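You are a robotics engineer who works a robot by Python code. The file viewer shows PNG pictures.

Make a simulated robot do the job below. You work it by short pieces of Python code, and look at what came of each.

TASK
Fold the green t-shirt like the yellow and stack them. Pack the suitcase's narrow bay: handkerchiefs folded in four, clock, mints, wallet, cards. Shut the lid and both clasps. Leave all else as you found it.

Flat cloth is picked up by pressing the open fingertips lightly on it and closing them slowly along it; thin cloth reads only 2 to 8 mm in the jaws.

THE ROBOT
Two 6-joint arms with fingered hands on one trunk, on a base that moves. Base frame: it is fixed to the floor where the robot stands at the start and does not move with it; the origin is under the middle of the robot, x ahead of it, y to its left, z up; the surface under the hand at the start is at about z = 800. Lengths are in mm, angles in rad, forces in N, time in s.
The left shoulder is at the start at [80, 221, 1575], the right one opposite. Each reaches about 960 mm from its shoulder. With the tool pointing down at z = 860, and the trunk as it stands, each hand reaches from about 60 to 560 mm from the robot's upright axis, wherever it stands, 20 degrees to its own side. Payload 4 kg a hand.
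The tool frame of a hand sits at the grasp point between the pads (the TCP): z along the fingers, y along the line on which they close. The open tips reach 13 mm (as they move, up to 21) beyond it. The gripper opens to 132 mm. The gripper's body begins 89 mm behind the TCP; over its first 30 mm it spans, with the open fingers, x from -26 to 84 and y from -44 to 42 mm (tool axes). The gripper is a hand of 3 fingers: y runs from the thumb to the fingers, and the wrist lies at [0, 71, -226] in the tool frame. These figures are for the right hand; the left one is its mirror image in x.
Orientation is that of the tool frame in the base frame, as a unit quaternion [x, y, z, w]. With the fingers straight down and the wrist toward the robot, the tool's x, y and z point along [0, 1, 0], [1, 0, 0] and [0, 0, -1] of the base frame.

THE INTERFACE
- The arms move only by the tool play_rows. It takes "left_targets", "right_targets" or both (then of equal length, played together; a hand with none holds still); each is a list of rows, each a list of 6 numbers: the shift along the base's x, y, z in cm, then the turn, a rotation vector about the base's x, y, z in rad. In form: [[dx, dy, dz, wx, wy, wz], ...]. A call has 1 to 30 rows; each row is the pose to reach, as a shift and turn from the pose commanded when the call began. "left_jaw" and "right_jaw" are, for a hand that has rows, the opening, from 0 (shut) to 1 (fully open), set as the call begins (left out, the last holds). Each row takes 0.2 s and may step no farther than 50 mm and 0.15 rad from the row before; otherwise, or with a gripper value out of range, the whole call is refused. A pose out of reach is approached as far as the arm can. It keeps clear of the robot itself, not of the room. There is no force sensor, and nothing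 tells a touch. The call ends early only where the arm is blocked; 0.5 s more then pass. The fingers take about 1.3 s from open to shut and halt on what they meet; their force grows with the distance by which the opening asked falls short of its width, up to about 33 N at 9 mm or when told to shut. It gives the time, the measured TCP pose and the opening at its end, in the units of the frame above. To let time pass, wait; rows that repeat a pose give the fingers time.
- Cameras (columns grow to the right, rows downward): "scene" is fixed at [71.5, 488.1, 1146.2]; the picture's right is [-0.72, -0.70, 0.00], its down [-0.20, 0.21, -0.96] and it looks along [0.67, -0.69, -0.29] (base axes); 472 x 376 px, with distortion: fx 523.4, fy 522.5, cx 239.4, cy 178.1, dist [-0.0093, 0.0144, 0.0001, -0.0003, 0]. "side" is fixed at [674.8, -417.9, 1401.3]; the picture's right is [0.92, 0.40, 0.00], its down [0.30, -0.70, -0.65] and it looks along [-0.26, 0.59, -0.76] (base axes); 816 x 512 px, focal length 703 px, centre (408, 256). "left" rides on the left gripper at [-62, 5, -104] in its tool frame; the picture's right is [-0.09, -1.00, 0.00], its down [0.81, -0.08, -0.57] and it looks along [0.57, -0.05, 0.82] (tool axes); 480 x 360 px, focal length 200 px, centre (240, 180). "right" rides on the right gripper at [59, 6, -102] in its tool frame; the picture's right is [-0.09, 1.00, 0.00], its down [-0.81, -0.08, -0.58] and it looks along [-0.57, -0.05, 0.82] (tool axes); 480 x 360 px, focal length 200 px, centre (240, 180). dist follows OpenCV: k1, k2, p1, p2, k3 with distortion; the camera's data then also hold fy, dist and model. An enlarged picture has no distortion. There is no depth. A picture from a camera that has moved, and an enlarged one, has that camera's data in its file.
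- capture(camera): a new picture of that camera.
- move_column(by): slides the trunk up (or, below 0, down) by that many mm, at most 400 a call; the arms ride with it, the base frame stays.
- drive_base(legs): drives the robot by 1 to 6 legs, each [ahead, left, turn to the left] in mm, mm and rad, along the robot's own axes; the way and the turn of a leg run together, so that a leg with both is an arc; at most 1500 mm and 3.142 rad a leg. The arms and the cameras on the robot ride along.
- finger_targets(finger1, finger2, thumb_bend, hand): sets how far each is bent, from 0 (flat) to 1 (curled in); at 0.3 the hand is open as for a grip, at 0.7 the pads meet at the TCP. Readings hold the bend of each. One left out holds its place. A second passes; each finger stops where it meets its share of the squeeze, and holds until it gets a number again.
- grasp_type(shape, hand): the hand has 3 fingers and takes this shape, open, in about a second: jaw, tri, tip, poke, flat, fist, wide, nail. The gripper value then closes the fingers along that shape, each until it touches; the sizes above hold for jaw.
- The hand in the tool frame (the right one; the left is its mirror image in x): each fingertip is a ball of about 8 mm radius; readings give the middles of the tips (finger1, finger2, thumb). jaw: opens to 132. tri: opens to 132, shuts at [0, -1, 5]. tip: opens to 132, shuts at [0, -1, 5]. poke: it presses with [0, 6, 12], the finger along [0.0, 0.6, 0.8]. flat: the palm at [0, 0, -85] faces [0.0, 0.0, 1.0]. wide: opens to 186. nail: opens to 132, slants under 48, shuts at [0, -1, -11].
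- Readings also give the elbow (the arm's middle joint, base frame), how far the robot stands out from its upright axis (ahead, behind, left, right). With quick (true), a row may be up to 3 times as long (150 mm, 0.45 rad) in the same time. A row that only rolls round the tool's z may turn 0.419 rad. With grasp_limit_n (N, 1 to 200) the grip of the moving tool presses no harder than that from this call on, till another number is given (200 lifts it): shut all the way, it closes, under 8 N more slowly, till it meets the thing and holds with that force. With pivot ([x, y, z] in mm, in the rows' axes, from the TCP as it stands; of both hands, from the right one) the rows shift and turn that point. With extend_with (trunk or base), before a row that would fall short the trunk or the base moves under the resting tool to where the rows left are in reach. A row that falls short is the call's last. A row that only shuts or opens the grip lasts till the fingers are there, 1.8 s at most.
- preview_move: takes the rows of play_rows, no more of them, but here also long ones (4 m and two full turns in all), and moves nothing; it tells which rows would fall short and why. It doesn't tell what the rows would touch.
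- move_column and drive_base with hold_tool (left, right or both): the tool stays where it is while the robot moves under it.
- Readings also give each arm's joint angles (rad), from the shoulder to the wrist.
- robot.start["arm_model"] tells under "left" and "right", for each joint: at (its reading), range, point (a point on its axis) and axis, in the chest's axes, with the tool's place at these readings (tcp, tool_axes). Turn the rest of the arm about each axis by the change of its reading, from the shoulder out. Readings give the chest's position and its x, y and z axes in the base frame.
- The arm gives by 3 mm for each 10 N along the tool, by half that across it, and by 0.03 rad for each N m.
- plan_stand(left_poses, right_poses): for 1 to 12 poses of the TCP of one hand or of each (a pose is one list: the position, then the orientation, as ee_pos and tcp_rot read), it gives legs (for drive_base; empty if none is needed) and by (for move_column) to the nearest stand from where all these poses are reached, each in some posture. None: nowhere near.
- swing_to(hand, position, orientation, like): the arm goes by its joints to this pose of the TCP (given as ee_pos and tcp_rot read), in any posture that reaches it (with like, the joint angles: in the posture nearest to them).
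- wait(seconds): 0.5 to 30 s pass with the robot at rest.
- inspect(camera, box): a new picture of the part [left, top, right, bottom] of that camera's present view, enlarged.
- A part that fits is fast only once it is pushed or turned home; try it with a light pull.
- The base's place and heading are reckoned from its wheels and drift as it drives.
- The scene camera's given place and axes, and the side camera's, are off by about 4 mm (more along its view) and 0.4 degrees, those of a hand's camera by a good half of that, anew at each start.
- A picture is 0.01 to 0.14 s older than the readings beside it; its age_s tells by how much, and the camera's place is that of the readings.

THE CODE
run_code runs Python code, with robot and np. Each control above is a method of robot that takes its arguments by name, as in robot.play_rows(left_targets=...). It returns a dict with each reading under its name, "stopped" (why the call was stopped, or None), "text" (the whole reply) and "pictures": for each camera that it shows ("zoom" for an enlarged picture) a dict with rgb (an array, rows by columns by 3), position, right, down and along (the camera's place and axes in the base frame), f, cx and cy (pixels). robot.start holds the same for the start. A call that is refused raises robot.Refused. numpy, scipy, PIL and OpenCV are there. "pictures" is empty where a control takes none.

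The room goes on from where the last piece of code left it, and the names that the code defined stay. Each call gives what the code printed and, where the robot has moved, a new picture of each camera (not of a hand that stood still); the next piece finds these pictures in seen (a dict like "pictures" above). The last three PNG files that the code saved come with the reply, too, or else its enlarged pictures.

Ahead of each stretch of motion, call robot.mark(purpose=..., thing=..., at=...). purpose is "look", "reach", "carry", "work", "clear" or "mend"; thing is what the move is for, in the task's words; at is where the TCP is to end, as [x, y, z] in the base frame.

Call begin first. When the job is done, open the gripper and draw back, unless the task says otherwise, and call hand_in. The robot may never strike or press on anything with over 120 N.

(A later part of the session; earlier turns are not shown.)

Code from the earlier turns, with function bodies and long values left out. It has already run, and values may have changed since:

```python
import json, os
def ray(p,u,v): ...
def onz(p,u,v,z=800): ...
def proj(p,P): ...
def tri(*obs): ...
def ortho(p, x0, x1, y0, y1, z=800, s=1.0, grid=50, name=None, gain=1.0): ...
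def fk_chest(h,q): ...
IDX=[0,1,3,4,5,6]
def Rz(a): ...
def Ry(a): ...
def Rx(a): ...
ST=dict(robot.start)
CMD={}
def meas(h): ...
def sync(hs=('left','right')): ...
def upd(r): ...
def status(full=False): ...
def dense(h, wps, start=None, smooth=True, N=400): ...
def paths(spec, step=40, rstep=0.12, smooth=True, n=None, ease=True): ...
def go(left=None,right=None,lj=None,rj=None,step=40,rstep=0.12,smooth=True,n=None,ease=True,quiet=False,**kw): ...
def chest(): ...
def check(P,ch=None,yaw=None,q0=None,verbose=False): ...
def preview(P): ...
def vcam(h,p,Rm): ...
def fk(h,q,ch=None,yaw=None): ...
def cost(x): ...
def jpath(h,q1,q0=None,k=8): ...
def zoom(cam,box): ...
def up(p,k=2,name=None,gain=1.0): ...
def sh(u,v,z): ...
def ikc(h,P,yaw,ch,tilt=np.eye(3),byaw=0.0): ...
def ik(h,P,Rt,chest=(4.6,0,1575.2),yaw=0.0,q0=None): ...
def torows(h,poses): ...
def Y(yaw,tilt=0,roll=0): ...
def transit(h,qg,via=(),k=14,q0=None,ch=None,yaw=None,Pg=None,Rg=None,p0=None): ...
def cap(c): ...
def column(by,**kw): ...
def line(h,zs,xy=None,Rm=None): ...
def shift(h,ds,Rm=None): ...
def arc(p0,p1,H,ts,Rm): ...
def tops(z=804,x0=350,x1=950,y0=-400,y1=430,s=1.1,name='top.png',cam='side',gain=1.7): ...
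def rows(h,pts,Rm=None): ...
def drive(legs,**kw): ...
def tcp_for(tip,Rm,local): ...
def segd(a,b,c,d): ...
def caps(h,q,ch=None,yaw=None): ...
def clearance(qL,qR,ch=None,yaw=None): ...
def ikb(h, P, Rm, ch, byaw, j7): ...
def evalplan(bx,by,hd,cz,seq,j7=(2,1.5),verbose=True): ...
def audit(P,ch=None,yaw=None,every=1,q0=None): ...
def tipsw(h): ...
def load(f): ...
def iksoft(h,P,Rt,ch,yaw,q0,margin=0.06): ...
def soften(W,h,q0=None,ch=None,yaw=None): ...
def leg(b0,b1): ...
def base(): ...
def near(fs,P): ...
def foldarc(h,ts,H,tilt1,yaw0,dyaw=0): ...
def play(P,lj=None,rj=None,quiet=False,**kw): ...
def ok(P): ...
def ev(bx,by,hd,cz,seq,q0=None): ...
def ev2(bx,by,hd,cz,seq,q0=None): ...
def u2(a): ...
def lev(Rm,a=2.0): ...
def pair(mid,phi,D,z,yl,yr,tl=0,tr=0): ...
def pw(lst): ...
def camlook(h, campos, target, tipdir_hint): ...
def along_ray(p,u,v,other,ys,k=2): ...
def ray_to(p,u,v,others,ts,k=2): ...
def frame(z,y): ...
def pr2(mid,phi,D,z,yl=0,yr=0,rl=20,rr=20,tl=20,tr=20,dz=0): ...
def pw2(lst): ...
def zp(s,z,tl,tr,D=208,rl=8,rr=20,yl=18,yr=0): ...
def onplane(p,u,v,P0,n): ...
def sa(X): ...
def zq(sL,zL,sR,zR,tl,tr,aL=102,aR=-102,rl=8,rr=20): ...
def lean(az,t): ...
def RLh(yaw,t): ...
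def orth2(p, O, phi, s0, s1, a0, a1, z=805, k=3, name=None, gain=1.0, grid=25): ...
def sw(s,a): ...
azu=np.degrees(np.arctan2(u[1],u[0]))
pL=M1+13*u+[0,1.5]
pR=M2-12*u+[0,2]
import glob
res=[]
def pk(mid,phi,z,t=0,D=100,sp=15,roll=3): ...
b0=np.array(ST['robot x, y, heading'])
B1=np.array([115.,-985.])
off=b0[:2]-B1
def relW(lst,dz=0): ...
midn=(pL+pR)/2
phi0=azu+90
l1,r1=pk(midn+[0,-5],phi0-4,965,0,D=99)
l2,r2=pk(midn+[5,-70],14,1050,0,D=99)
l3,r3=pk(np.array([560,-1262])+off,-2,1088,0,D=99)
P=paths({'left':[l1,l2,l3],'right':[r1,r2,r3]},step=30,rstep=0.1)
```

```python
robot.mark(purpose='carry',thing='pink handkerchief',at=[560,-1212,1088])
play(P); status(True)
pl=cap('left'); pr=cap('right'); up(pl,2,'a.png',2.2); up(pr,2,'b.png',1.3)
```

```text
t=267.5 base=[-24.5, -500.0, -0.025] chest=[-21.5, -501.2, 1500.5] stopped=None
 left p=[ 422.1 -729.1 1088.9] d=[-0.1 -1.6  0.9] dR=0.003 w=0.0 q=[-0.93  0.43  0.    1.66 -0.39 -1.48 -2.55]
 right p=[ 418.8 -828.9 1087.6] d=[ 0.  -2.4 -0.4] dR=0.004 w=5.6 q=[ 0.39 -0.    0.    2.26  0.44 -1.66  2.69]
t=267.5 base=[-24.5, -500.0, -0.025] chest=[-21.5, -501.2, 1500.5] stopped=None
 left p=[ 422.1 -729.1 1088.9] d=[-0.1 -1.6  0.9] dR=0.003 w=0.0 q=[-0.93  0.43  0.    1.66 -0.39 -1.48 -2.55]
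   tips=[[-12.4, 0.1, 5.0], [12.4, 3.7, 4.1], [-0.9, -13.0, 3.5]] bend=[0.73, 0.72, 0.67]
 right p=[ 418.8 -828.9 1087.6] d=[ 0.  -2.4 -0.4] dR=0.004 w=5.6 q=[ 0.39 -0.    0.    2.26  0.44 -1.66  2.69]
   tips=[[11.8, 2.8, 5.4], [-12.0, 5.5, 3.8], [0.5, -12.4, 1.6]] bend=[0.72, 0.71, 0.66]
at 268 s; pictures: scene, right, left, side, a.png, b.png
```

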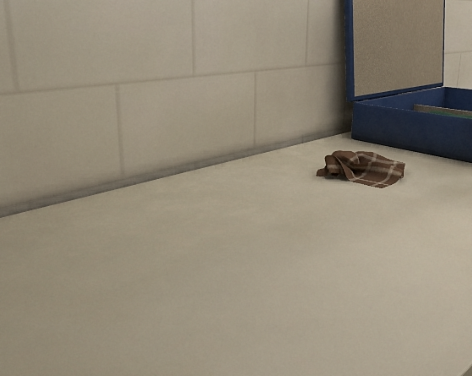

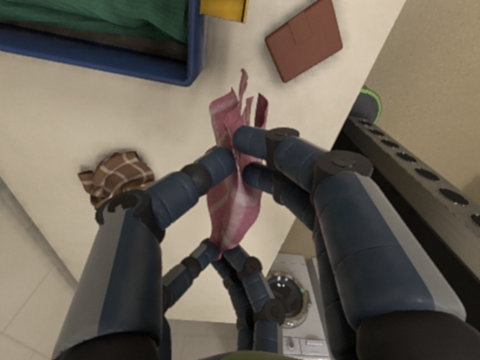

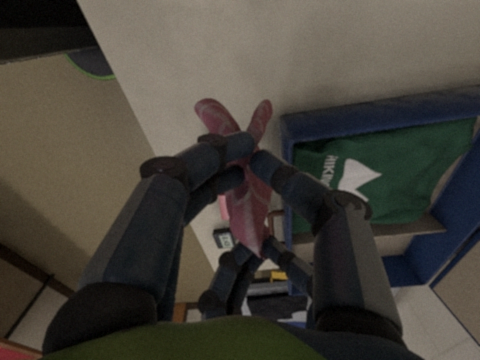

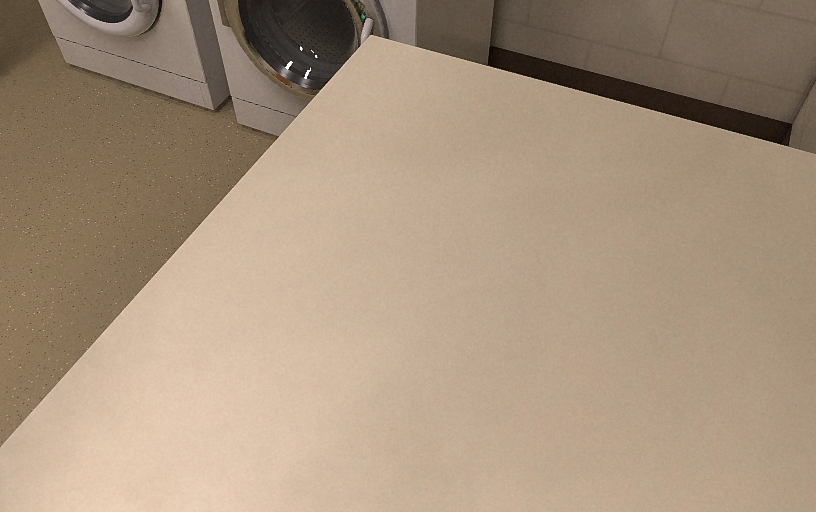

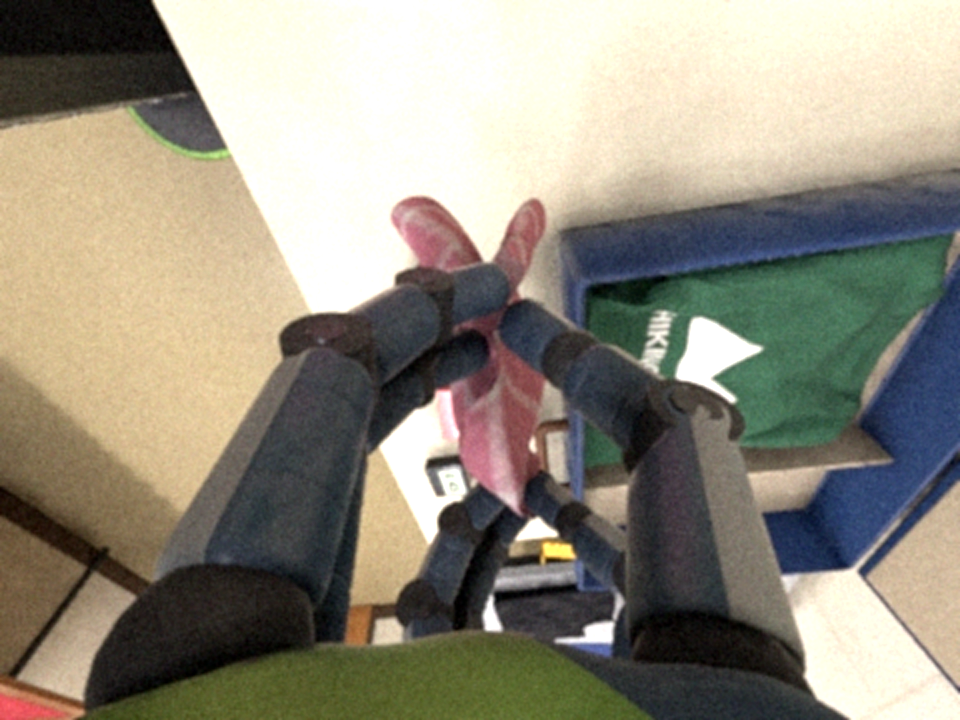

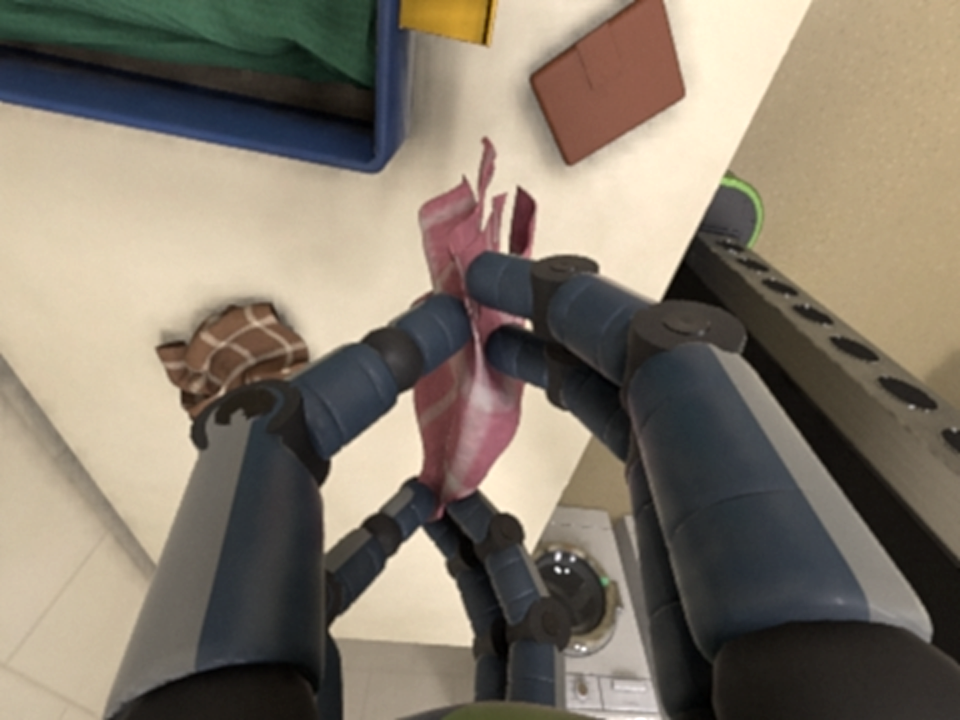

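```python
b0=ST['robot x, y, heading']; t0=ST['time']
drive([leg(b0,(135,-985,-0.028))]); print(ST['time']-t0)
pl=cap('left'); pr=cap('right'); up(pl,2,'a.png',2.2); up(pr,2,'b.png',1.3)
```

```text
t=271.4 base=[137.4, -977.9, -0.021] chest=[139.7, -979.6, 1500.5] stopped=None
 left p=[  584.1 -1205.2  1089.2] d=[-0.1 -1.6  0.9] dR=0.003 w=0.0 q=[-0.93  0.43  0.    1.66 -0.39 -1.48 -2.55]
 right p=[  581.3 -1305.3  1088.4] d=[ 0.  -2.4 -0.4] dR=0.005 w=5.6 q=[ 0.39 -0.    0.    2.26  0.44 -1.67  2.69]
3.8999999999999773
at 271 s; pictures: scene, right, left, side, a.png, b.png
```

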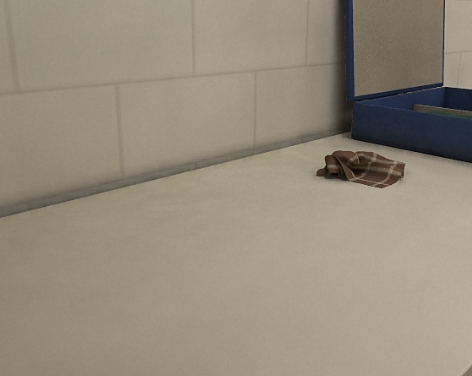

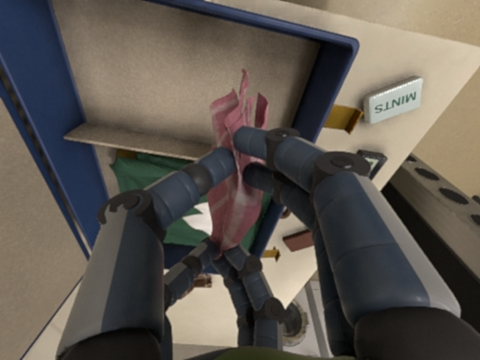

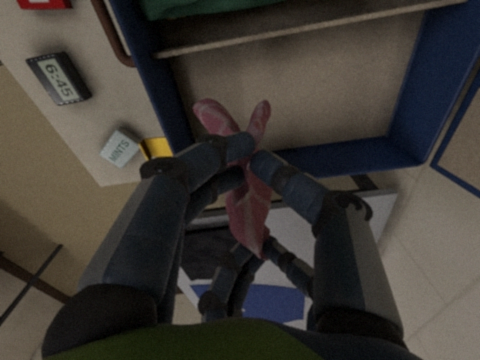

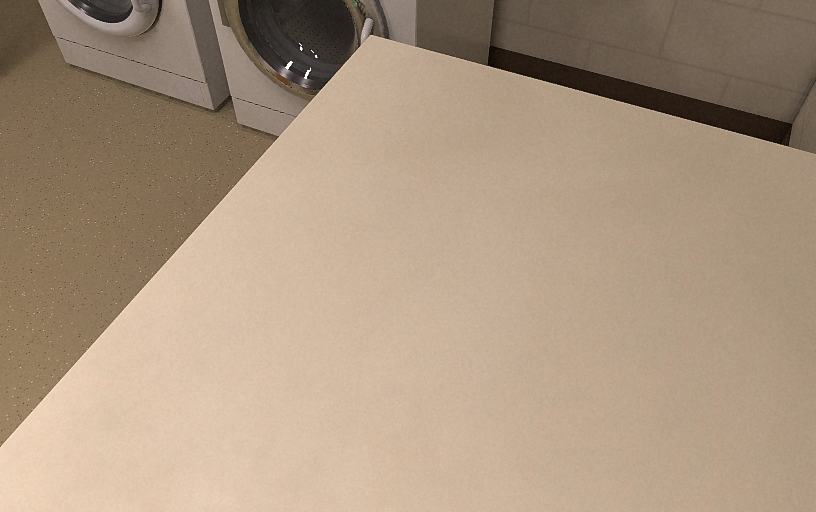

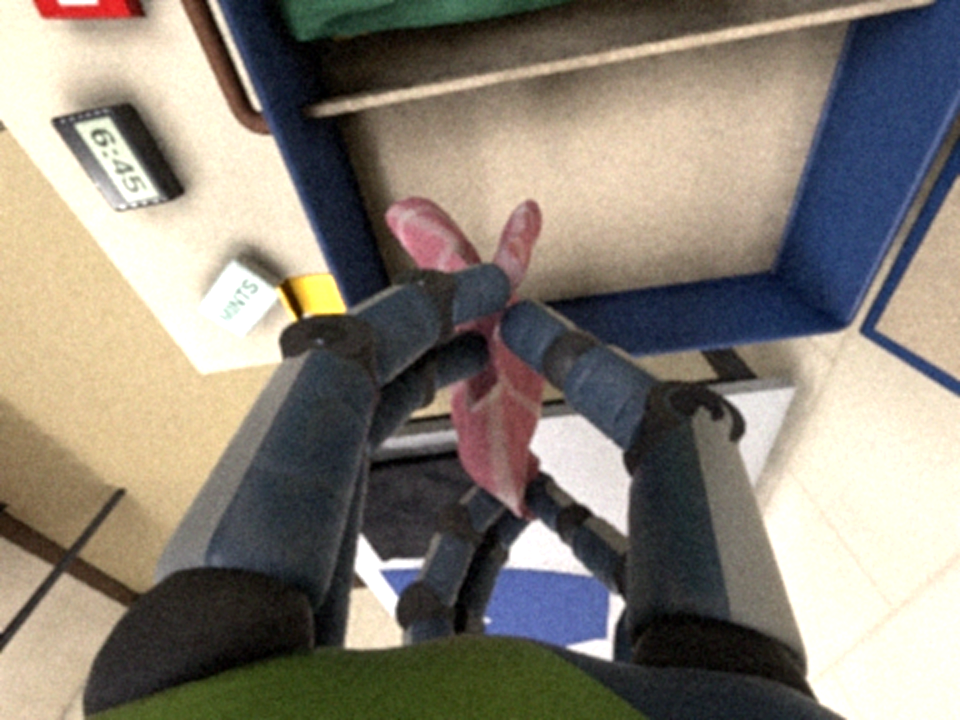

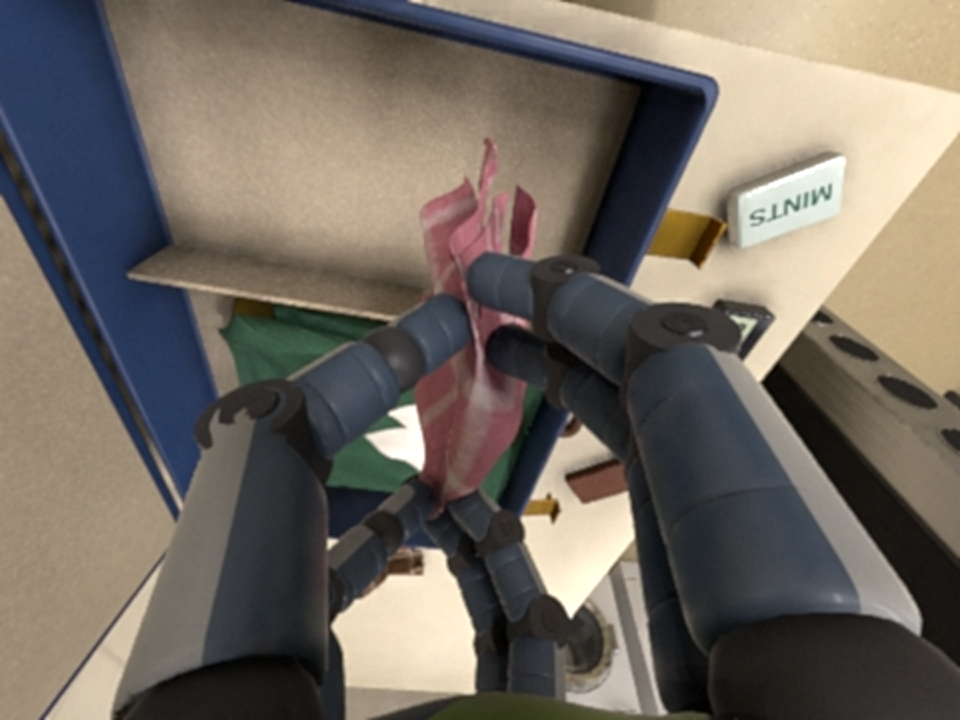

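```python
BL1=pl; BR1=pr
ZA=zoom('left',[10,0,190,185]); ZB=zoom('right',[310,50,440,190]); ZC=zoom('left',[340,0,480,180]); ZD=zoom('right',[30,90,160,190])
up(ZA,2,'a.png',2.0); up(ZB,2,'b.png',1.15)
print('div far top',tri((pl,930/2,3/2),(pr,128/2,273/2)))
for z in (806,812,820): print(z,'floor FR',onz(pl,775/2,272/2,z),'floor NR',onz(pr,643/2,85/2,z),'div far bot',onz(pr,172/2,245/2,z),'far wall',onz(pr,105/2,0,z),onz(pl,848/2,22/2,z),'front',onz(pr,583/2,255/2,z),onz(pl,335/2,118/2,z),onz(pl,388/2,280/2,z),'right',onz(pl,552/2,302/2,z))
print('rim FR',onz(pl,850/2,325/2,910),'rim NR',onz(pr,715/2,85/2,910),'rim right',onz(pr,400/2,3/2,910),'div near',onz(pl,305/2,112/2,880))
```

```text
div far top (array([  872.19, -1170.52,   866.71]), [0.2, 0.2])
806 floor FR [  866.76 -1380.56   806.  ] floor NR [  464.41 -1360.     806.  ] div far bot [  870.9  -1171.27   806.  ] far wall [  858.57 -1354.05   806.  ] [  869.43 -1176.66   806.  ] front [  469.18 -1218.78   806.  ] [  473.08 -1159.71   806.  ] [  466.86 -1308.41   806.  ] right [  634.07 -1369.58   806.  ]
812 floor FR [  862.54 -1376.76   812.  ] floor NR [  466.42 -1360.09   812.  ] div far bot [  866.45 -1174.36   812.  ] far wall [  854.31 -1354.24   812.  ] [  865.17 -1176.04   812.  ] front [  471.11 -1221.12   812.  ] [  475.   -1159.35   812.  ] [  468.87 -1305.74   812.  ] right [  633.48 -1365.95   812.  ]
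820 floor FR [  856.92 -1371.69   820.  ] floor NR [  469.1  -1360.21   820.  ] div far bot [  860.51 -1178.48   820.  ] far wall [  848.63 -1354.48   820.  ] [  859.48 -1175.22   820.  ] front [  473.69 -1224.23   820.  ] [  477.56 -1158.88   820.  ] [  471.56 -1302.18   820.  ] right [  632.69 -1361.12   820.  ]
rim FR [  868.18 -1379.24   910.  ] rim NR [  459.24 -1367.25   910.  ] rim right [  635.33 -1377.2    910.  ] div near [  478.76 -1148.25   880.  ]
at 271 s; pictures: a.png, b.png
```

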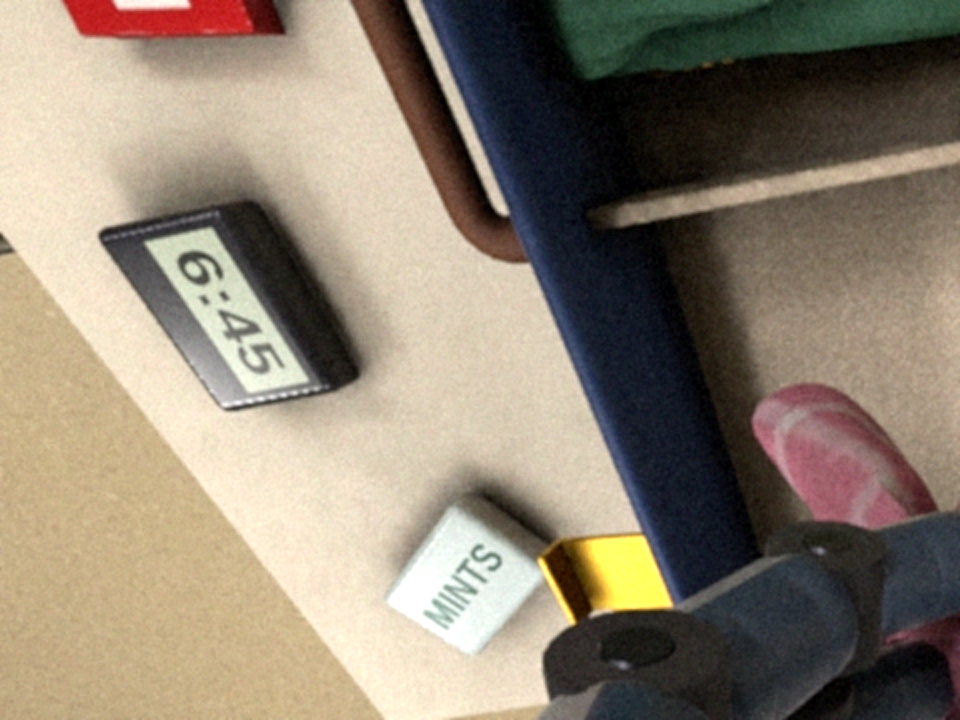

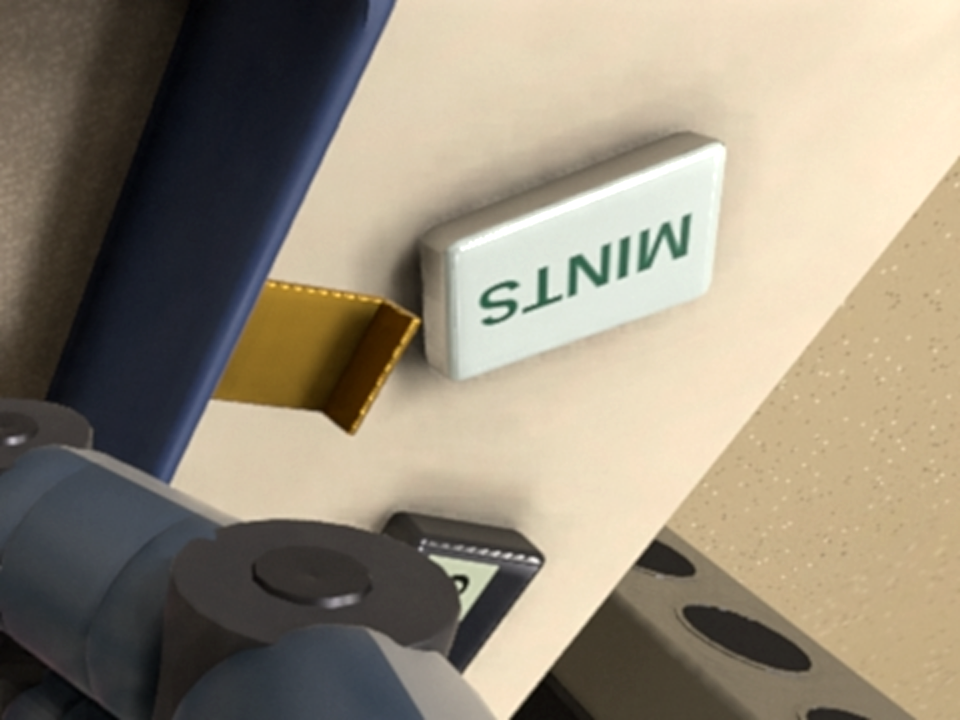

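```python
T=lambda a,b: tri((ZA,a[0]/2,a[1]/2),(ZB,b[0]/2,b[1]/2))
print('mints',T((455,505),(455,380)),T((385,598),(710,290)),T((472,655),(725,147)))
print('clock',T((225,410),(543,563)),T((330,388),(425,540)),T((358,375),(398,513)))
print('clock far corners',[np.round(onz(ZA,u/2,v/2,830)) for u,v in [(100,235),(222,208),(330,388),(225,410)]])
print('clasp',T((538,562),(352,435)),T((556,540),(325,410)),T((572,622),(420,320)))
pw_=load(sorted(glob.glob('pics/*_right.png'))[-4]); print(pw_['position'])
```

```text
mints (array([  329.47, -1251.86,   818.33]), [0.8, 0.8]) (array([  258.53, -1294.43,   815.96]), [1.6, 1.6]) (array([  287.28, -1336.75,   819.28]), [1.3, 1.3])
clock (array([  258.02, -1187.03,   825.44]), [0.8, 0.8]) (array([  307.98, -1188.4 ,   821.56]), [1.0, 1.0]) (array([  308.98, -1188.6 ,   800.5 ]), [0.7, 0.7])
clock far corners [array([  266., -1117.,   830.]), array([  320., -1119.,   830.]), array([  316., -1187.,   830.]), array([  263., -1186.,   830.])]
clasp (array([  407.22, -1256.58,   898.65]), [0.0, 0.0]) (array([  407.67, -1256.12,   879.81]), [0.3, 0.3]) (array([  401.89, -1290.02,   892.32]), [0.9, 0.9])
[ 427.7 -889.3 1181.8]
at 271 s; pictures: none, as the robot has not moved
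```

```python
yc=lambda x:-1258-(x-470)*0.0456
def bp(x,z,t): return pk((x,yc(x)+6.5),-2.6,z,t,D=99)
ch,yw=chest(); ch2=np.array(ch)+[0,0,-85]; q={h:np.array(ST[h+'_joint angles']) for h in CMD}
seqB=[(700,1088,12,ch),(812,1085,24,ch),(812,1000,24,ch2),(806,952,24,ch2),(775,925,22,ch2),(735,890,20,ch2),(695,858,17,ch2),(668,840,14,ch2)]
for x,z,t,c_ in seqB:
    l,r=bp(x,z,t); s=str((x,z))
    for h,w in (('left',l),('right',r)):
        q[h],e=ik(h,*w,c_,yw,q[h]); s+=' %s e%.0f q%s'%(h[0],e,np.round(q[h][IDX],2))
    print(s,clearance(q['left'],q['right'],c_,yw),'maxx',round(max(max(a[0],b[0])+r_ for h in q for n_,a,b,r_ in caps(h,q[h],c_,yw))))
# lid plane from the two pictures
print('lid near-right bottom corner',[np.round(onz(pl,868/2,328/2,z)) for z in (915,930,950)])
```

```text
(700, 1088) l e0 q[-0.82  0.54  1.41 -0.46 -1.16 -2.59] r e0 q[ 0.32  0.14  2.02  0.44 -1.35  2.67] (10, 'wrist-wrist') maxx 748
(812, 1085) l e0 q[-0.74  0.69  1.07 -0.65 -0.81 -2.48] r e0 q[ 0.27  0.27  1.74  0.5  -1.    2.58] (10, 'wrist-wrist') maxx 846
(812, 1000) l e0 q[-0.74  0.69  1.07 -0.65 -0.81 -2.48] r e0 q[ 0.27  0.27  1.74  0.5  -1.    2.58] (10, 'wrist-wrist') maxx 846
(806, 952) l e0 q[-0.75  0.67  0.96 -0.74 -0.72 -2.36] r e0 q[ 0.28  0.23  1.66  0.54 -0.89  2.5 ] (11, 'neck-neck') maxx 840
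(775, 925) l e0 q[-0.78  0.6   1.01 -0.73 -0.74 -2.34] r e0 q[ 0.29  0.15  1.69  0.56 -0.9   2.47] (11, 'neck-neck') maxx 811
(735, 890) l e0 q[-0.82  0.53  1.06 -0.74 -0.76 -2.29] r e0 q[ 0.31  0.06  1.72  0.59 -0.88  2.42] (11, 'neck-neck') maxx 774
(695, 858) l e0 q[-0.86  0.46  1.08 -0.73 -0.79 -2.25] r e0 q[ 0.34 -0.02  1.74  0.6  -0.89  2.38] (12, 'neck-neck') maxx 737
(668, 840) l e0 q[-0.88  0.43  1.1  -0.69 -0.81 -2.25] r e0 q[ 0.35 -0.07  1.75  0.59 -0.92  2.38] (12, 'neck-neck') maxx 714
lid near-right bottom corner [array([  879., -1381.,   915.]), array([  864., -1368.,   930.]), array([  843., -1350.,   950.])]
at 271 s; pictures: none, as the robot has not moved
```

```python
l1,r1=bp(700,1080,12); l2,r2=bp(820,1060,24)
P=paths({'left':[l1,l2],'right':[r1,r2]},step=35,rstep=0.1)
robot.mark(purpose='carry',thing='pink handkerchief',at=[672,-1211,840])
if ok(P):
    play(P,quiet=True); column(-75)
    L=[bp(820,955,24),bp(803,936,23),bp(770,918,22),bp(730,888,20),bp(695,858,17),bp(672,841,14)]
    P=paths({'left':[l[0] for l in L],'right':[l[1] for l in L]},step=18,rstep=0.1)
    if ok(P):
        play(P); status(True)
        pl=cap('left'); pr=cap('right'); up(pl,2,'a.png',2.6); up(pr,2,'b.png',1.5)
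```

```text
t=276.0 base=[137.4, -978.0, -0.021] chest=[141.5, -982.0, 1425.3] stopped=None
 left p=[  822.3 -1220.6   985.8] d=[ 0.1 -2.6  1. ] dR=0.002 w=0.0 q=[-0.74  0.7   0.    0.99 -0.69 -0.75 -2.42]
 right p=[  818.  -1320.4   985.2] d=[ 0.2 -3.5  0.4] dR=0.005 w=5.6 q=[ 0.28  0.27  0.    1.68  0.52 -0.95  2.54]
t=280.0 base=[137.4, -978.0, -0.021] chest=[140.3, -981.7, 1425.3] stopped=None
 left p=[  674.1 -1213.8   841.5] d=[-0.1 -2.5  0.5] dR=0.004 w=0.0 q=[-0.88  0.44  0.    1.07 -0.71 -0.8  -2.22]
 right p=[  670.6 -1314.    841.4] d=[ 0.8 -3.8  0.4] dR=0.005 w=5.6 q=[ 0.36 -0.06  0.    1.73  0.6  -0.9   2.36]
t=280.0 base=[137.4, -978.0, -0.021] chest=[140.3, -981.7, 1425.3] stopped=None
 left p=[  674.1 -1213.8   841.5] d=[-0.1 -2.5  0.5] dR=0.004 w=0.0 q=[-0.88  0.44  0.    1.07 -0.71 -0.8  -2.22]
   tips=[[-12.4, 0.1, 5.0], [12.4, 3.7, 4.1], [-0.9, -13.0, 3.5]] bend=[0.73, 0.72, 0.67]
 right p=[  670.6 -1314.    841.4] d=[ 0.8 -3.8  0.4] dR=0.005 w=5.6 q=[ 0.36 -0.06  0.    1.73  0.6  -0.9   2.36]
   tips=[[11.8, 2.8, 5.4], [-12.0, 5.5, 3.8], [-0.2, -13.0, 2.1]] bend=[0.72, 0.71, 0.66]
at 280 s; pictures: scene, right, left, side, a.png, b.png
```

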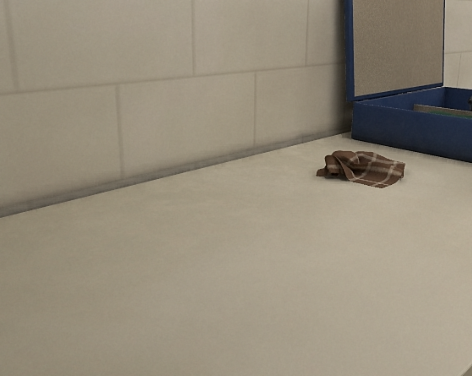

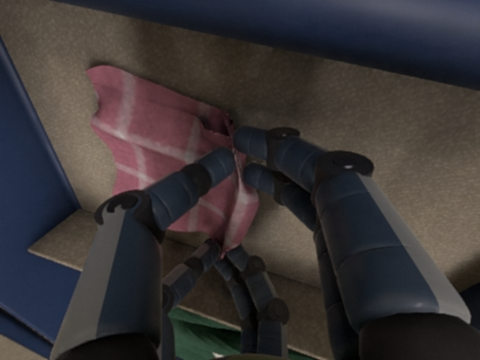

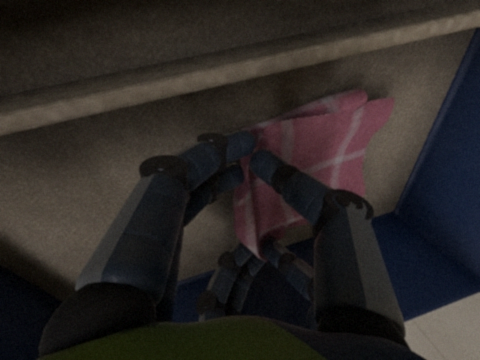

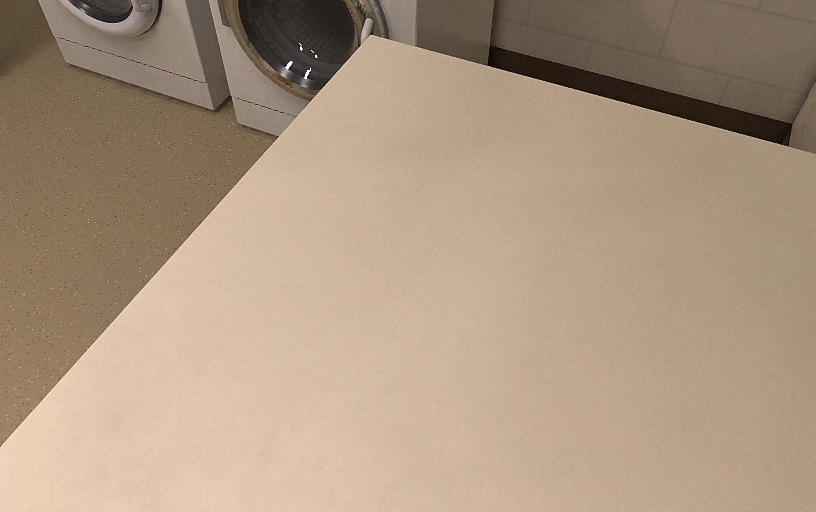

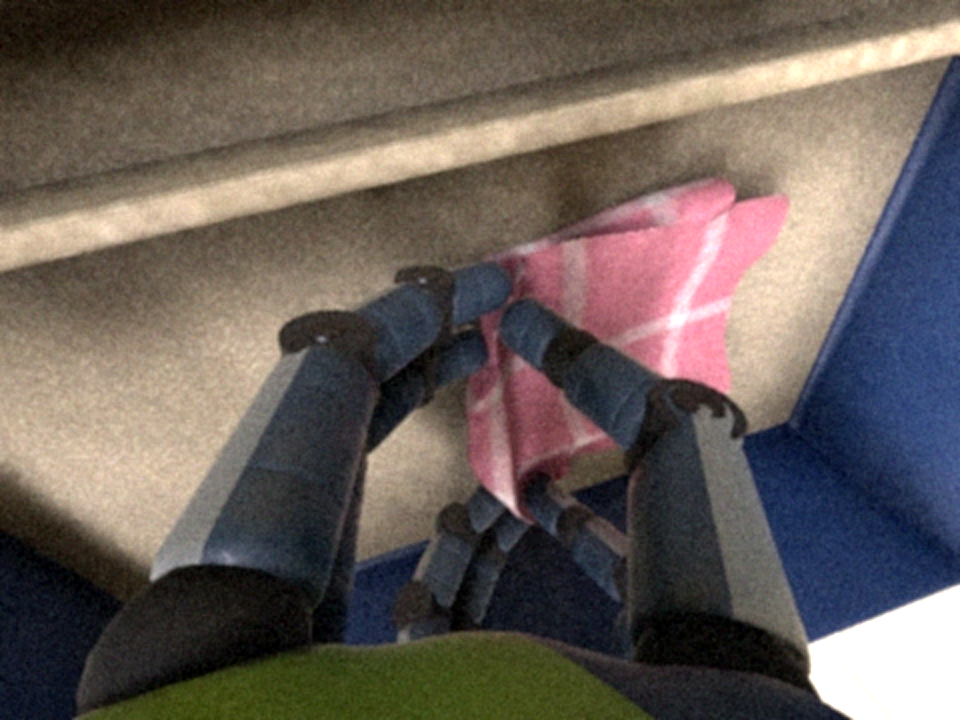

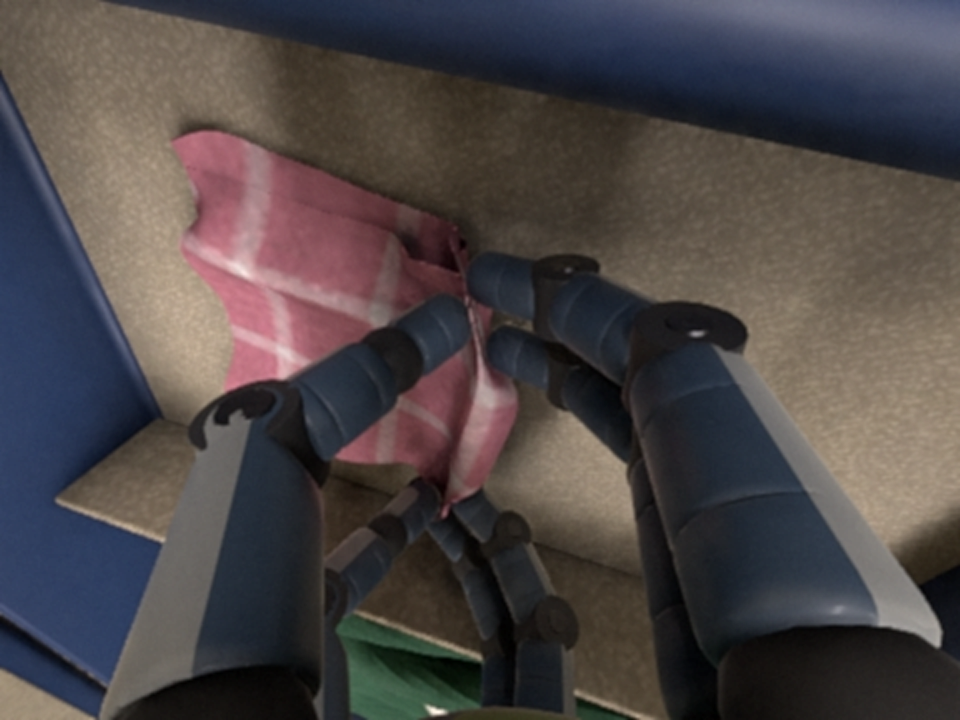

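```python
L=[bp(671,840,14),bp(669,839,14),bp(664,839,14),bp(654,841,13),bp(645,850,12),bp(645,868,12)]
P={'left':[l[0] for l in L],'right':[l[1] for l in L]}
robot.mark(purpose='clear',thing='pink handkerchief',at=[647,-1210,868])
play(P,lj=0.22,rj=0.22,grasp_limit_n=30); status(True)
pl=cap('left'); pr=cap('right'); up(pl,2,'a.png',2.6); up(pr,2,'b.png',1.5)
```

```text
t=281.7 base=[137.4, -978.0, -0.021] chest=[140.1, -981.6, 1425.3] stopped=None
 left p=[  647.3 -1212.3   868.4] d=[ 0.1 -2.3  0.4] dR=0.007 w=29.4 q=[-0.91  0.38  0.    1.25 -0.63 -0.92 -2.31]
 right p=[  642.7 -1312.3   867.4] d=[-0.1 -3.4 -0.6] dR=0.003 w=28.0 q=[ 0.38 -0.11  0.    1.87  0.56 -1.01  2.42]
t=281.7 base=[137.4, -978.0, -0.021] chest=[140.1, -981.6, 1425.3] stopped=None
 left p=[  647.3 -1212.3   868.4] d=[ 0.1 -2.3  0.4] dR=0.007 w=29.4 q=[-0.91  0.38  0.    1.25 -0.63 -0.92 -2.31]
   tips=[[-12.1, 21.7, 5.6], [11.4, 23.1, 5.3], [0.3, -23.3, 4.2]] bend=[0.61, 0.61, 0.61]
 right p=[  642.7 -1312.3   867.4] d=[-0.1 -3.4 -0.6] dR=0.003 w=28.0 q=[ 0.38 -0.11  0.    1.87  0.56 -1.01  2.42]
   tips=[[12.0, 21.9, 5.6], [-11.1, 22.3, 5.3], [-0.7, -23.5, 4.4]] bend=[0.61, 0.61, 0.62]
at 282 s; pictures: scene, right, left, side, a.png, b.png
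```

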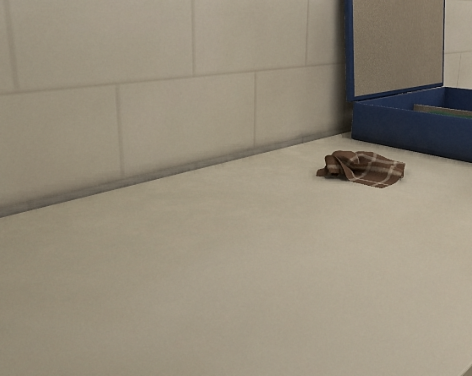

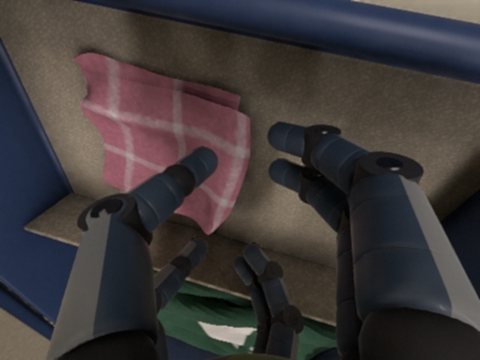

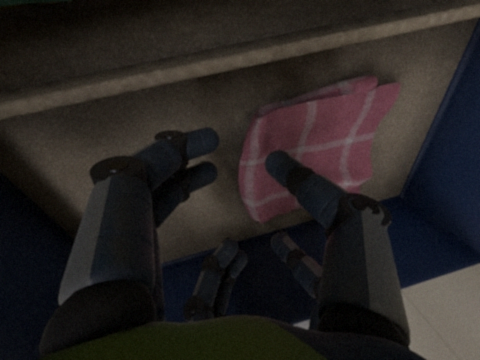

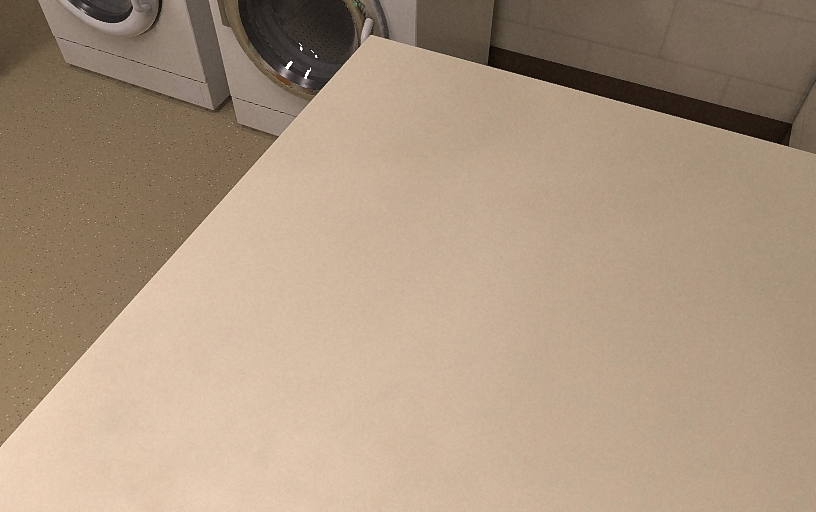

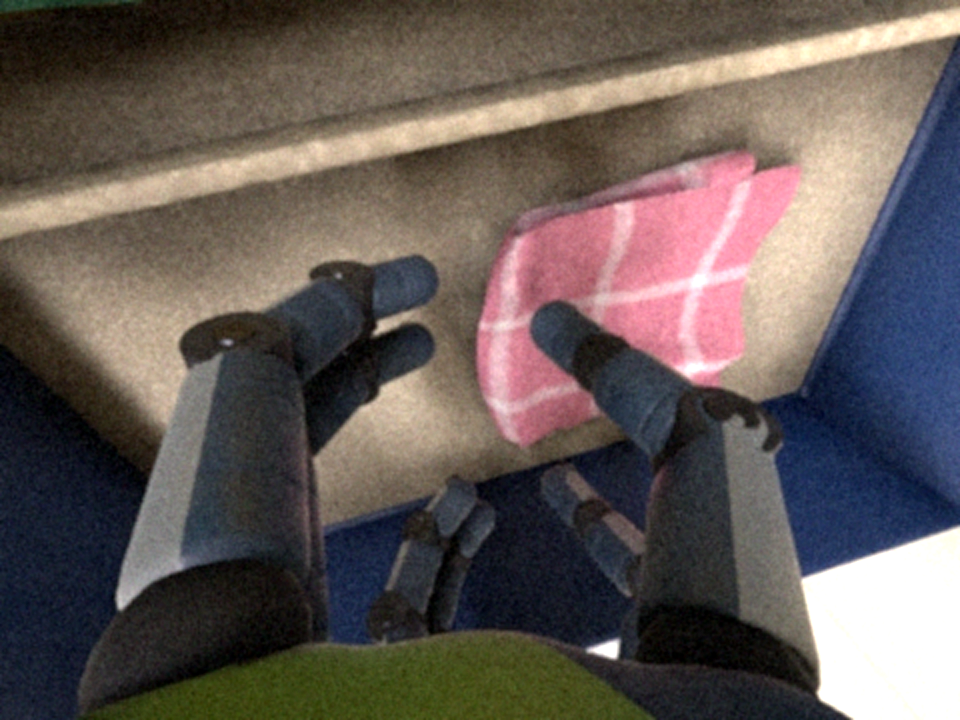

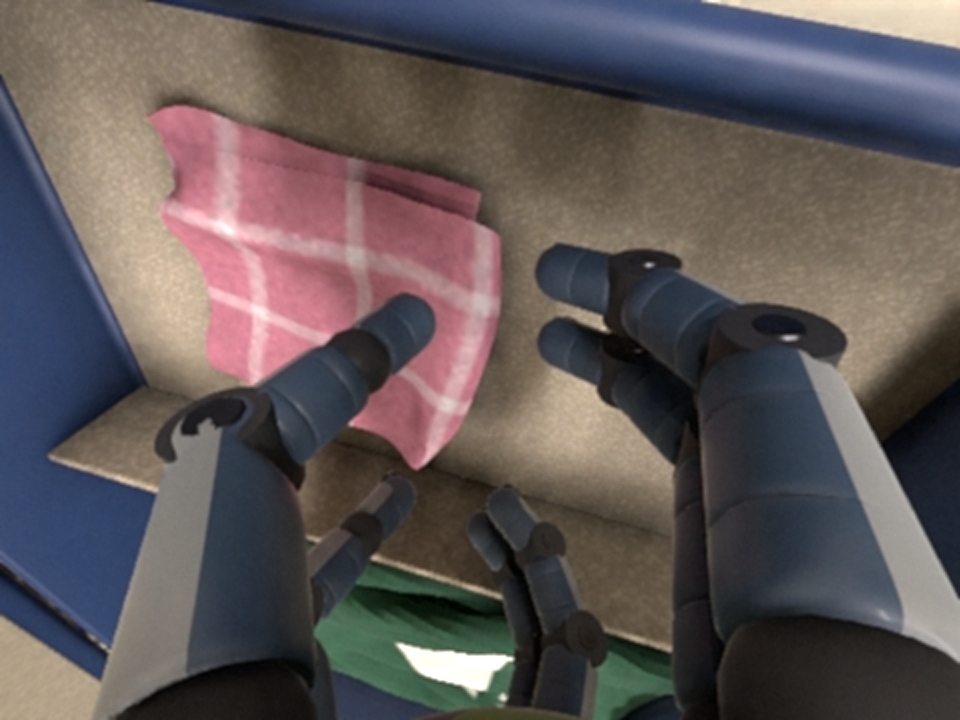

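```python
PK_L=pl; PK_R=pr
print('pink corners',[np.round(onz(pl,u/2,v/2,815)) for u,v in [(520,222),(752,155),(800,168),(525,445)]],[np.round(onz(pr,u/2,v/2,815)) for u,v in [(150,120),(480,192),(500,238),(418,468)]])
for bx,by in [(150,-470),(150,-520),(160,-560)]:
  for cz in (1470,1500,1530):
    s='%d %d %d '%(bx,by,cz)
    for yaw in (-25,0):
        q,e=ikb('left',(627,-503,813),Y(yaw),(bx+2,by,cz),-0.025,0); s+=' | e%.0f q4 %.2f q6 %.2f'%(e,q[3],q[5])
    print(s)
for f in sorted(glob.glob('pics/*_left.json')):
    d=json.load(open(f)); d={k:(np.array(v) if isinstance(v,list) else v) for k,v in d.items()}
    uv,zc=proj(d,[[620,-510,805]])
    if zc[0]>0 and 0<uv[0,0]<480 and 0<uv[0,1]<360 and zc[0]<260 and int(f[5:8])>380: print(f,np.round(uv[0]),np.round(d['position']))
```

```text
pink corners [array([  678., -1203.,   815.]), array([  779., -1202.,   815.]), array([  804., -1214.,   815.]), array([  662., -1336.,   815.])] [array([  788., -1337.,   815.]), array([  658., -1332.,   815.]), array([  648., -1317.,   815.]), array([  678., -1168.,   815.])]
150 -470 1470  | e0 q4 0.80 q6 -2.01 | e0 q4 0.87 q6 -1.96
150 -470 1500  | e0 q4 0.58 q6 -1.86 | e0 q4 0.67 q6 -1.83
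150 -470 1530  | e6 q4 0.30 q6 -1.66 | e1 q4 0.30 q6 -1.61
150 -520 1470  | e14 q4 0.88 q6 -2.01 | e5 q4 0.99 q6 -2.01
150 -520 1500  | e0 q4 0.80 q6 -1.95 | e0 q4 0.84 q6 -1.92
150 -520 1530  | e0 q4 0.55 q6 -1.79 | e0 q4 0.62 q6 -1.77
160 -560 1470  | e26 q4 1.05 q6 -2.01 | e18 q4 1.10 q6 -2.01
160 -560 1500  | e1 q4 0.95 q6 -2.01 | e0 q4 0.98 q6 -1.98
160 -560 1530  | e0 q4 0.78 q6 -1.89 | e0 q4 0.81 q6 -1.86
pics/394_left.json [139. 233.] [ 457. -571.  940.]
pics/397_left.json [139. 233.] [ 457. -571.  940.]
pics/399_left.json [139. 233.] [ 457. -571.  940.]
pics/401_left.json [145. 234.] [ 457. -571.  940.]
pics/404_left.json [145. 234.] [ 457. -571.  940.]
pics/407_left.json [145. 234.] [ 457. -571.  940.]
pics/420_left.json [472. 173.] [ 368. -489.  978.]
pics/422_left.json [472. 173.] [ 368. -489.  978.]
pics/436_left.json [471. 162.] [ 370. -497.  987.]
pics/438_left.json [471. 162.] [ 370. -497.  987.]
pics/441_left.json [471. 162.] [ 370. -497.  987.]
at 282 s; pictures: none, as the robot has not moved
```

```python
robot.mark(purpose='reach',thing='brown handkerchief',at=[610,-500,960])
column(75)
b0=np.array(ST['robot x, y, heading']); B1=np.array([150.,-480.]); off=np.r_[b0[:2]-B1,0]
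ch,yw=chest()
RLg=Y(-15,28); PLg=np.array([610,-495,965])+off; qL,e=ikb('left',PLg,RLg,ch,yw,0); print(qL,e)
RRg=Y(-70,25); PRg=np.array([560,-770,1010])+off; qR,e=ikb('right',PRg,RRg,ch,yw,1); print(qR,e)
Wl=transit('left',qL,via=[(640,-1130,975)],k=10,Pg=PLg,Rg=RLg); Wr=transit('right',qR,via=[(600,-1320,990)],k=10,Pg=PRg,Rg=RRg)
P=paths({'left':Wl,'right':Wr},step=45,rstep=0.145); audit(P,every=2); print(ok(P))
```

```text
t=283.1 base=[137.4, -978.0, -0.021] chest=[139.9, -981.6, 1500.3] stopped=None
 left p=[  647.4 -1212.3   943.1] d=[ 0.2 -2.3  0.1] dR=0.007 w=29.4 q=[-0.91  0.38  0.    1.24 -0.63 -0.92 -2.31]
 right p=[  642.7 -1312.2   941.6] d=[-0.1 -3.3 -1.4] dR=0.003 w=28.0 q=[ 0.38 -0.11  0.    1.86  0.56 -1.01  2.42]
[-0.63  0.05  0.    1.79 -0.03 -2.01  0.42] 20.27040499170351
[ 0.43 -0.21  0.    2.18  0.72 -2.01  0.93] 5.239765852631551
0  l [  647. -1206.   946.] z[ 0.2 -0.1 -1. ] e0 dq0.05 low968 | r [  641. -1310.   946.] z[ 0.2  0.  -1. ] e0 dq0.02 low968 | (21, 'neck-neck')
2  l [  647. -1191.   954.] z[ 0.1 -0.2 -1. ] e0 dq0.10 low978 | r [  634. -1314.   955.] z[ 0.2 -0.  -1. ] e0 dq0.05 low978 | (50, 'wrist-wrist')
4  l [  645. -1175.   962.] z[ 0.1 -0.3 -0.9] e0 dq0.10 low987 | r [  628. -1317.   964.] z[ 0.2 -0.1 -1. ] e0 dq0.05 low988 | (78, 'wrist-wrist')
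6  l [  644. -1159.   969.] z[ 0.1 -0.5 -0.9] e0 dq0.10 low990 | r [  621. -1319.   972.] z[ 0.2 -0.1 -1. ] e0 dq0.06 low997 | (93, 'fing-fing')
8  l [  642. -1143.   974.] z[ 0.2 -0.5 -0.8] e0 dq0.11 low986 | r [  613. -1320.   980.] z[ 0.2 -0.1 -1. ] e0 dq0.06 low1005 | (104, 'fing-fing')
10  l [  639. -1125.   975.] z[ 0.2 -0.6 -0.8] e0 dq0.11 low980 | r [  606. -1320.   986.] z[ 0.2 -0.2 -1. ] e0 dq0.06 low1012 | (117, 'fing-fing')
12  l [  636. -1107.   975.] z[ 0.3 -0.6 -0.7] e0 dq0.11 low974 | r [  598. -1320.   991.] z[ 0.3 -0.2 -0.9] e0 dq0.06 low1018 | (130, 'fing-fing')
14  l [  632. -1088.   975.] z[ 0.4 -0.6 -0.7] e0 dq0.12 low969 | r [  589. -1317.   996.] z[ 0.3 -0.2 -0.9] e0 dq0.06 low1021 | (143, 'fing-fing')
16  l [  626. -1069.   974.] z[ 0.5 -0.5 -0.7] e0 dq0.12 low966 | r [  581. -1312.  1001.] z[ 0.3 -0.2 -0.9] e0 dq0.07 low1024 | (155, 'fing-fing')
18  l [  619. -1048.   973.] z[ 0.6 -0.4 -0.7] e0 dq0.13 low965 | r [  572. -1303.  1005.] z[ 0.4 -0.2 -0.9] e0 dq0.07 low1026 | (167, 'fing-fing')
20  l [  611. -1027.   971.] z[ 0.6 -0.3 -0.8] e0 dq0.13 low966 | r [  562. -1291.  1008.] z[ 0.4 -0.1 -0.9] e0 dq0.07 low1028 | (155, 'cam-fing')
22  l [  603. -1006.   968.] z[ 0.6 -0.1 -0.8] e0 dq0.11 low970 | r [  553. -1277.  1010.] z[ 0.4 -0.1 -0.9] e0 dq0.06 low1029 | (140, 'cam-fing')
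24  l [ 597. -993.  965.] z[ 0.5 -0.  -0.9] e20 dq0.06 low960 | r [  547. -1268.  1010.] z[ 0.4  0.  -0.9] e5 dq0.03 low1027 | (133, 'cam-fing')
left hand would fall short: row 24, 25 (row 24: joint 5 at its end (1 is at the shoulder); short by 8.0 mm and 0.14 rad; the last pose is in reach with the trunk moved by 50.0 mm; with extend_with the robot looks for a place from which the rows are in reach)
right hand would fall short: row 25 (row 25: joint 5 at its end (1 is at the shoulder); short by 3.0 mm and 0.052 rad; the last pose is in reach with the trunk moved by 50.0 mm; with extend_with the robot looks for a place from which the rows are in reach)

False
at 283 s; pictures: scene, right, left, side
```

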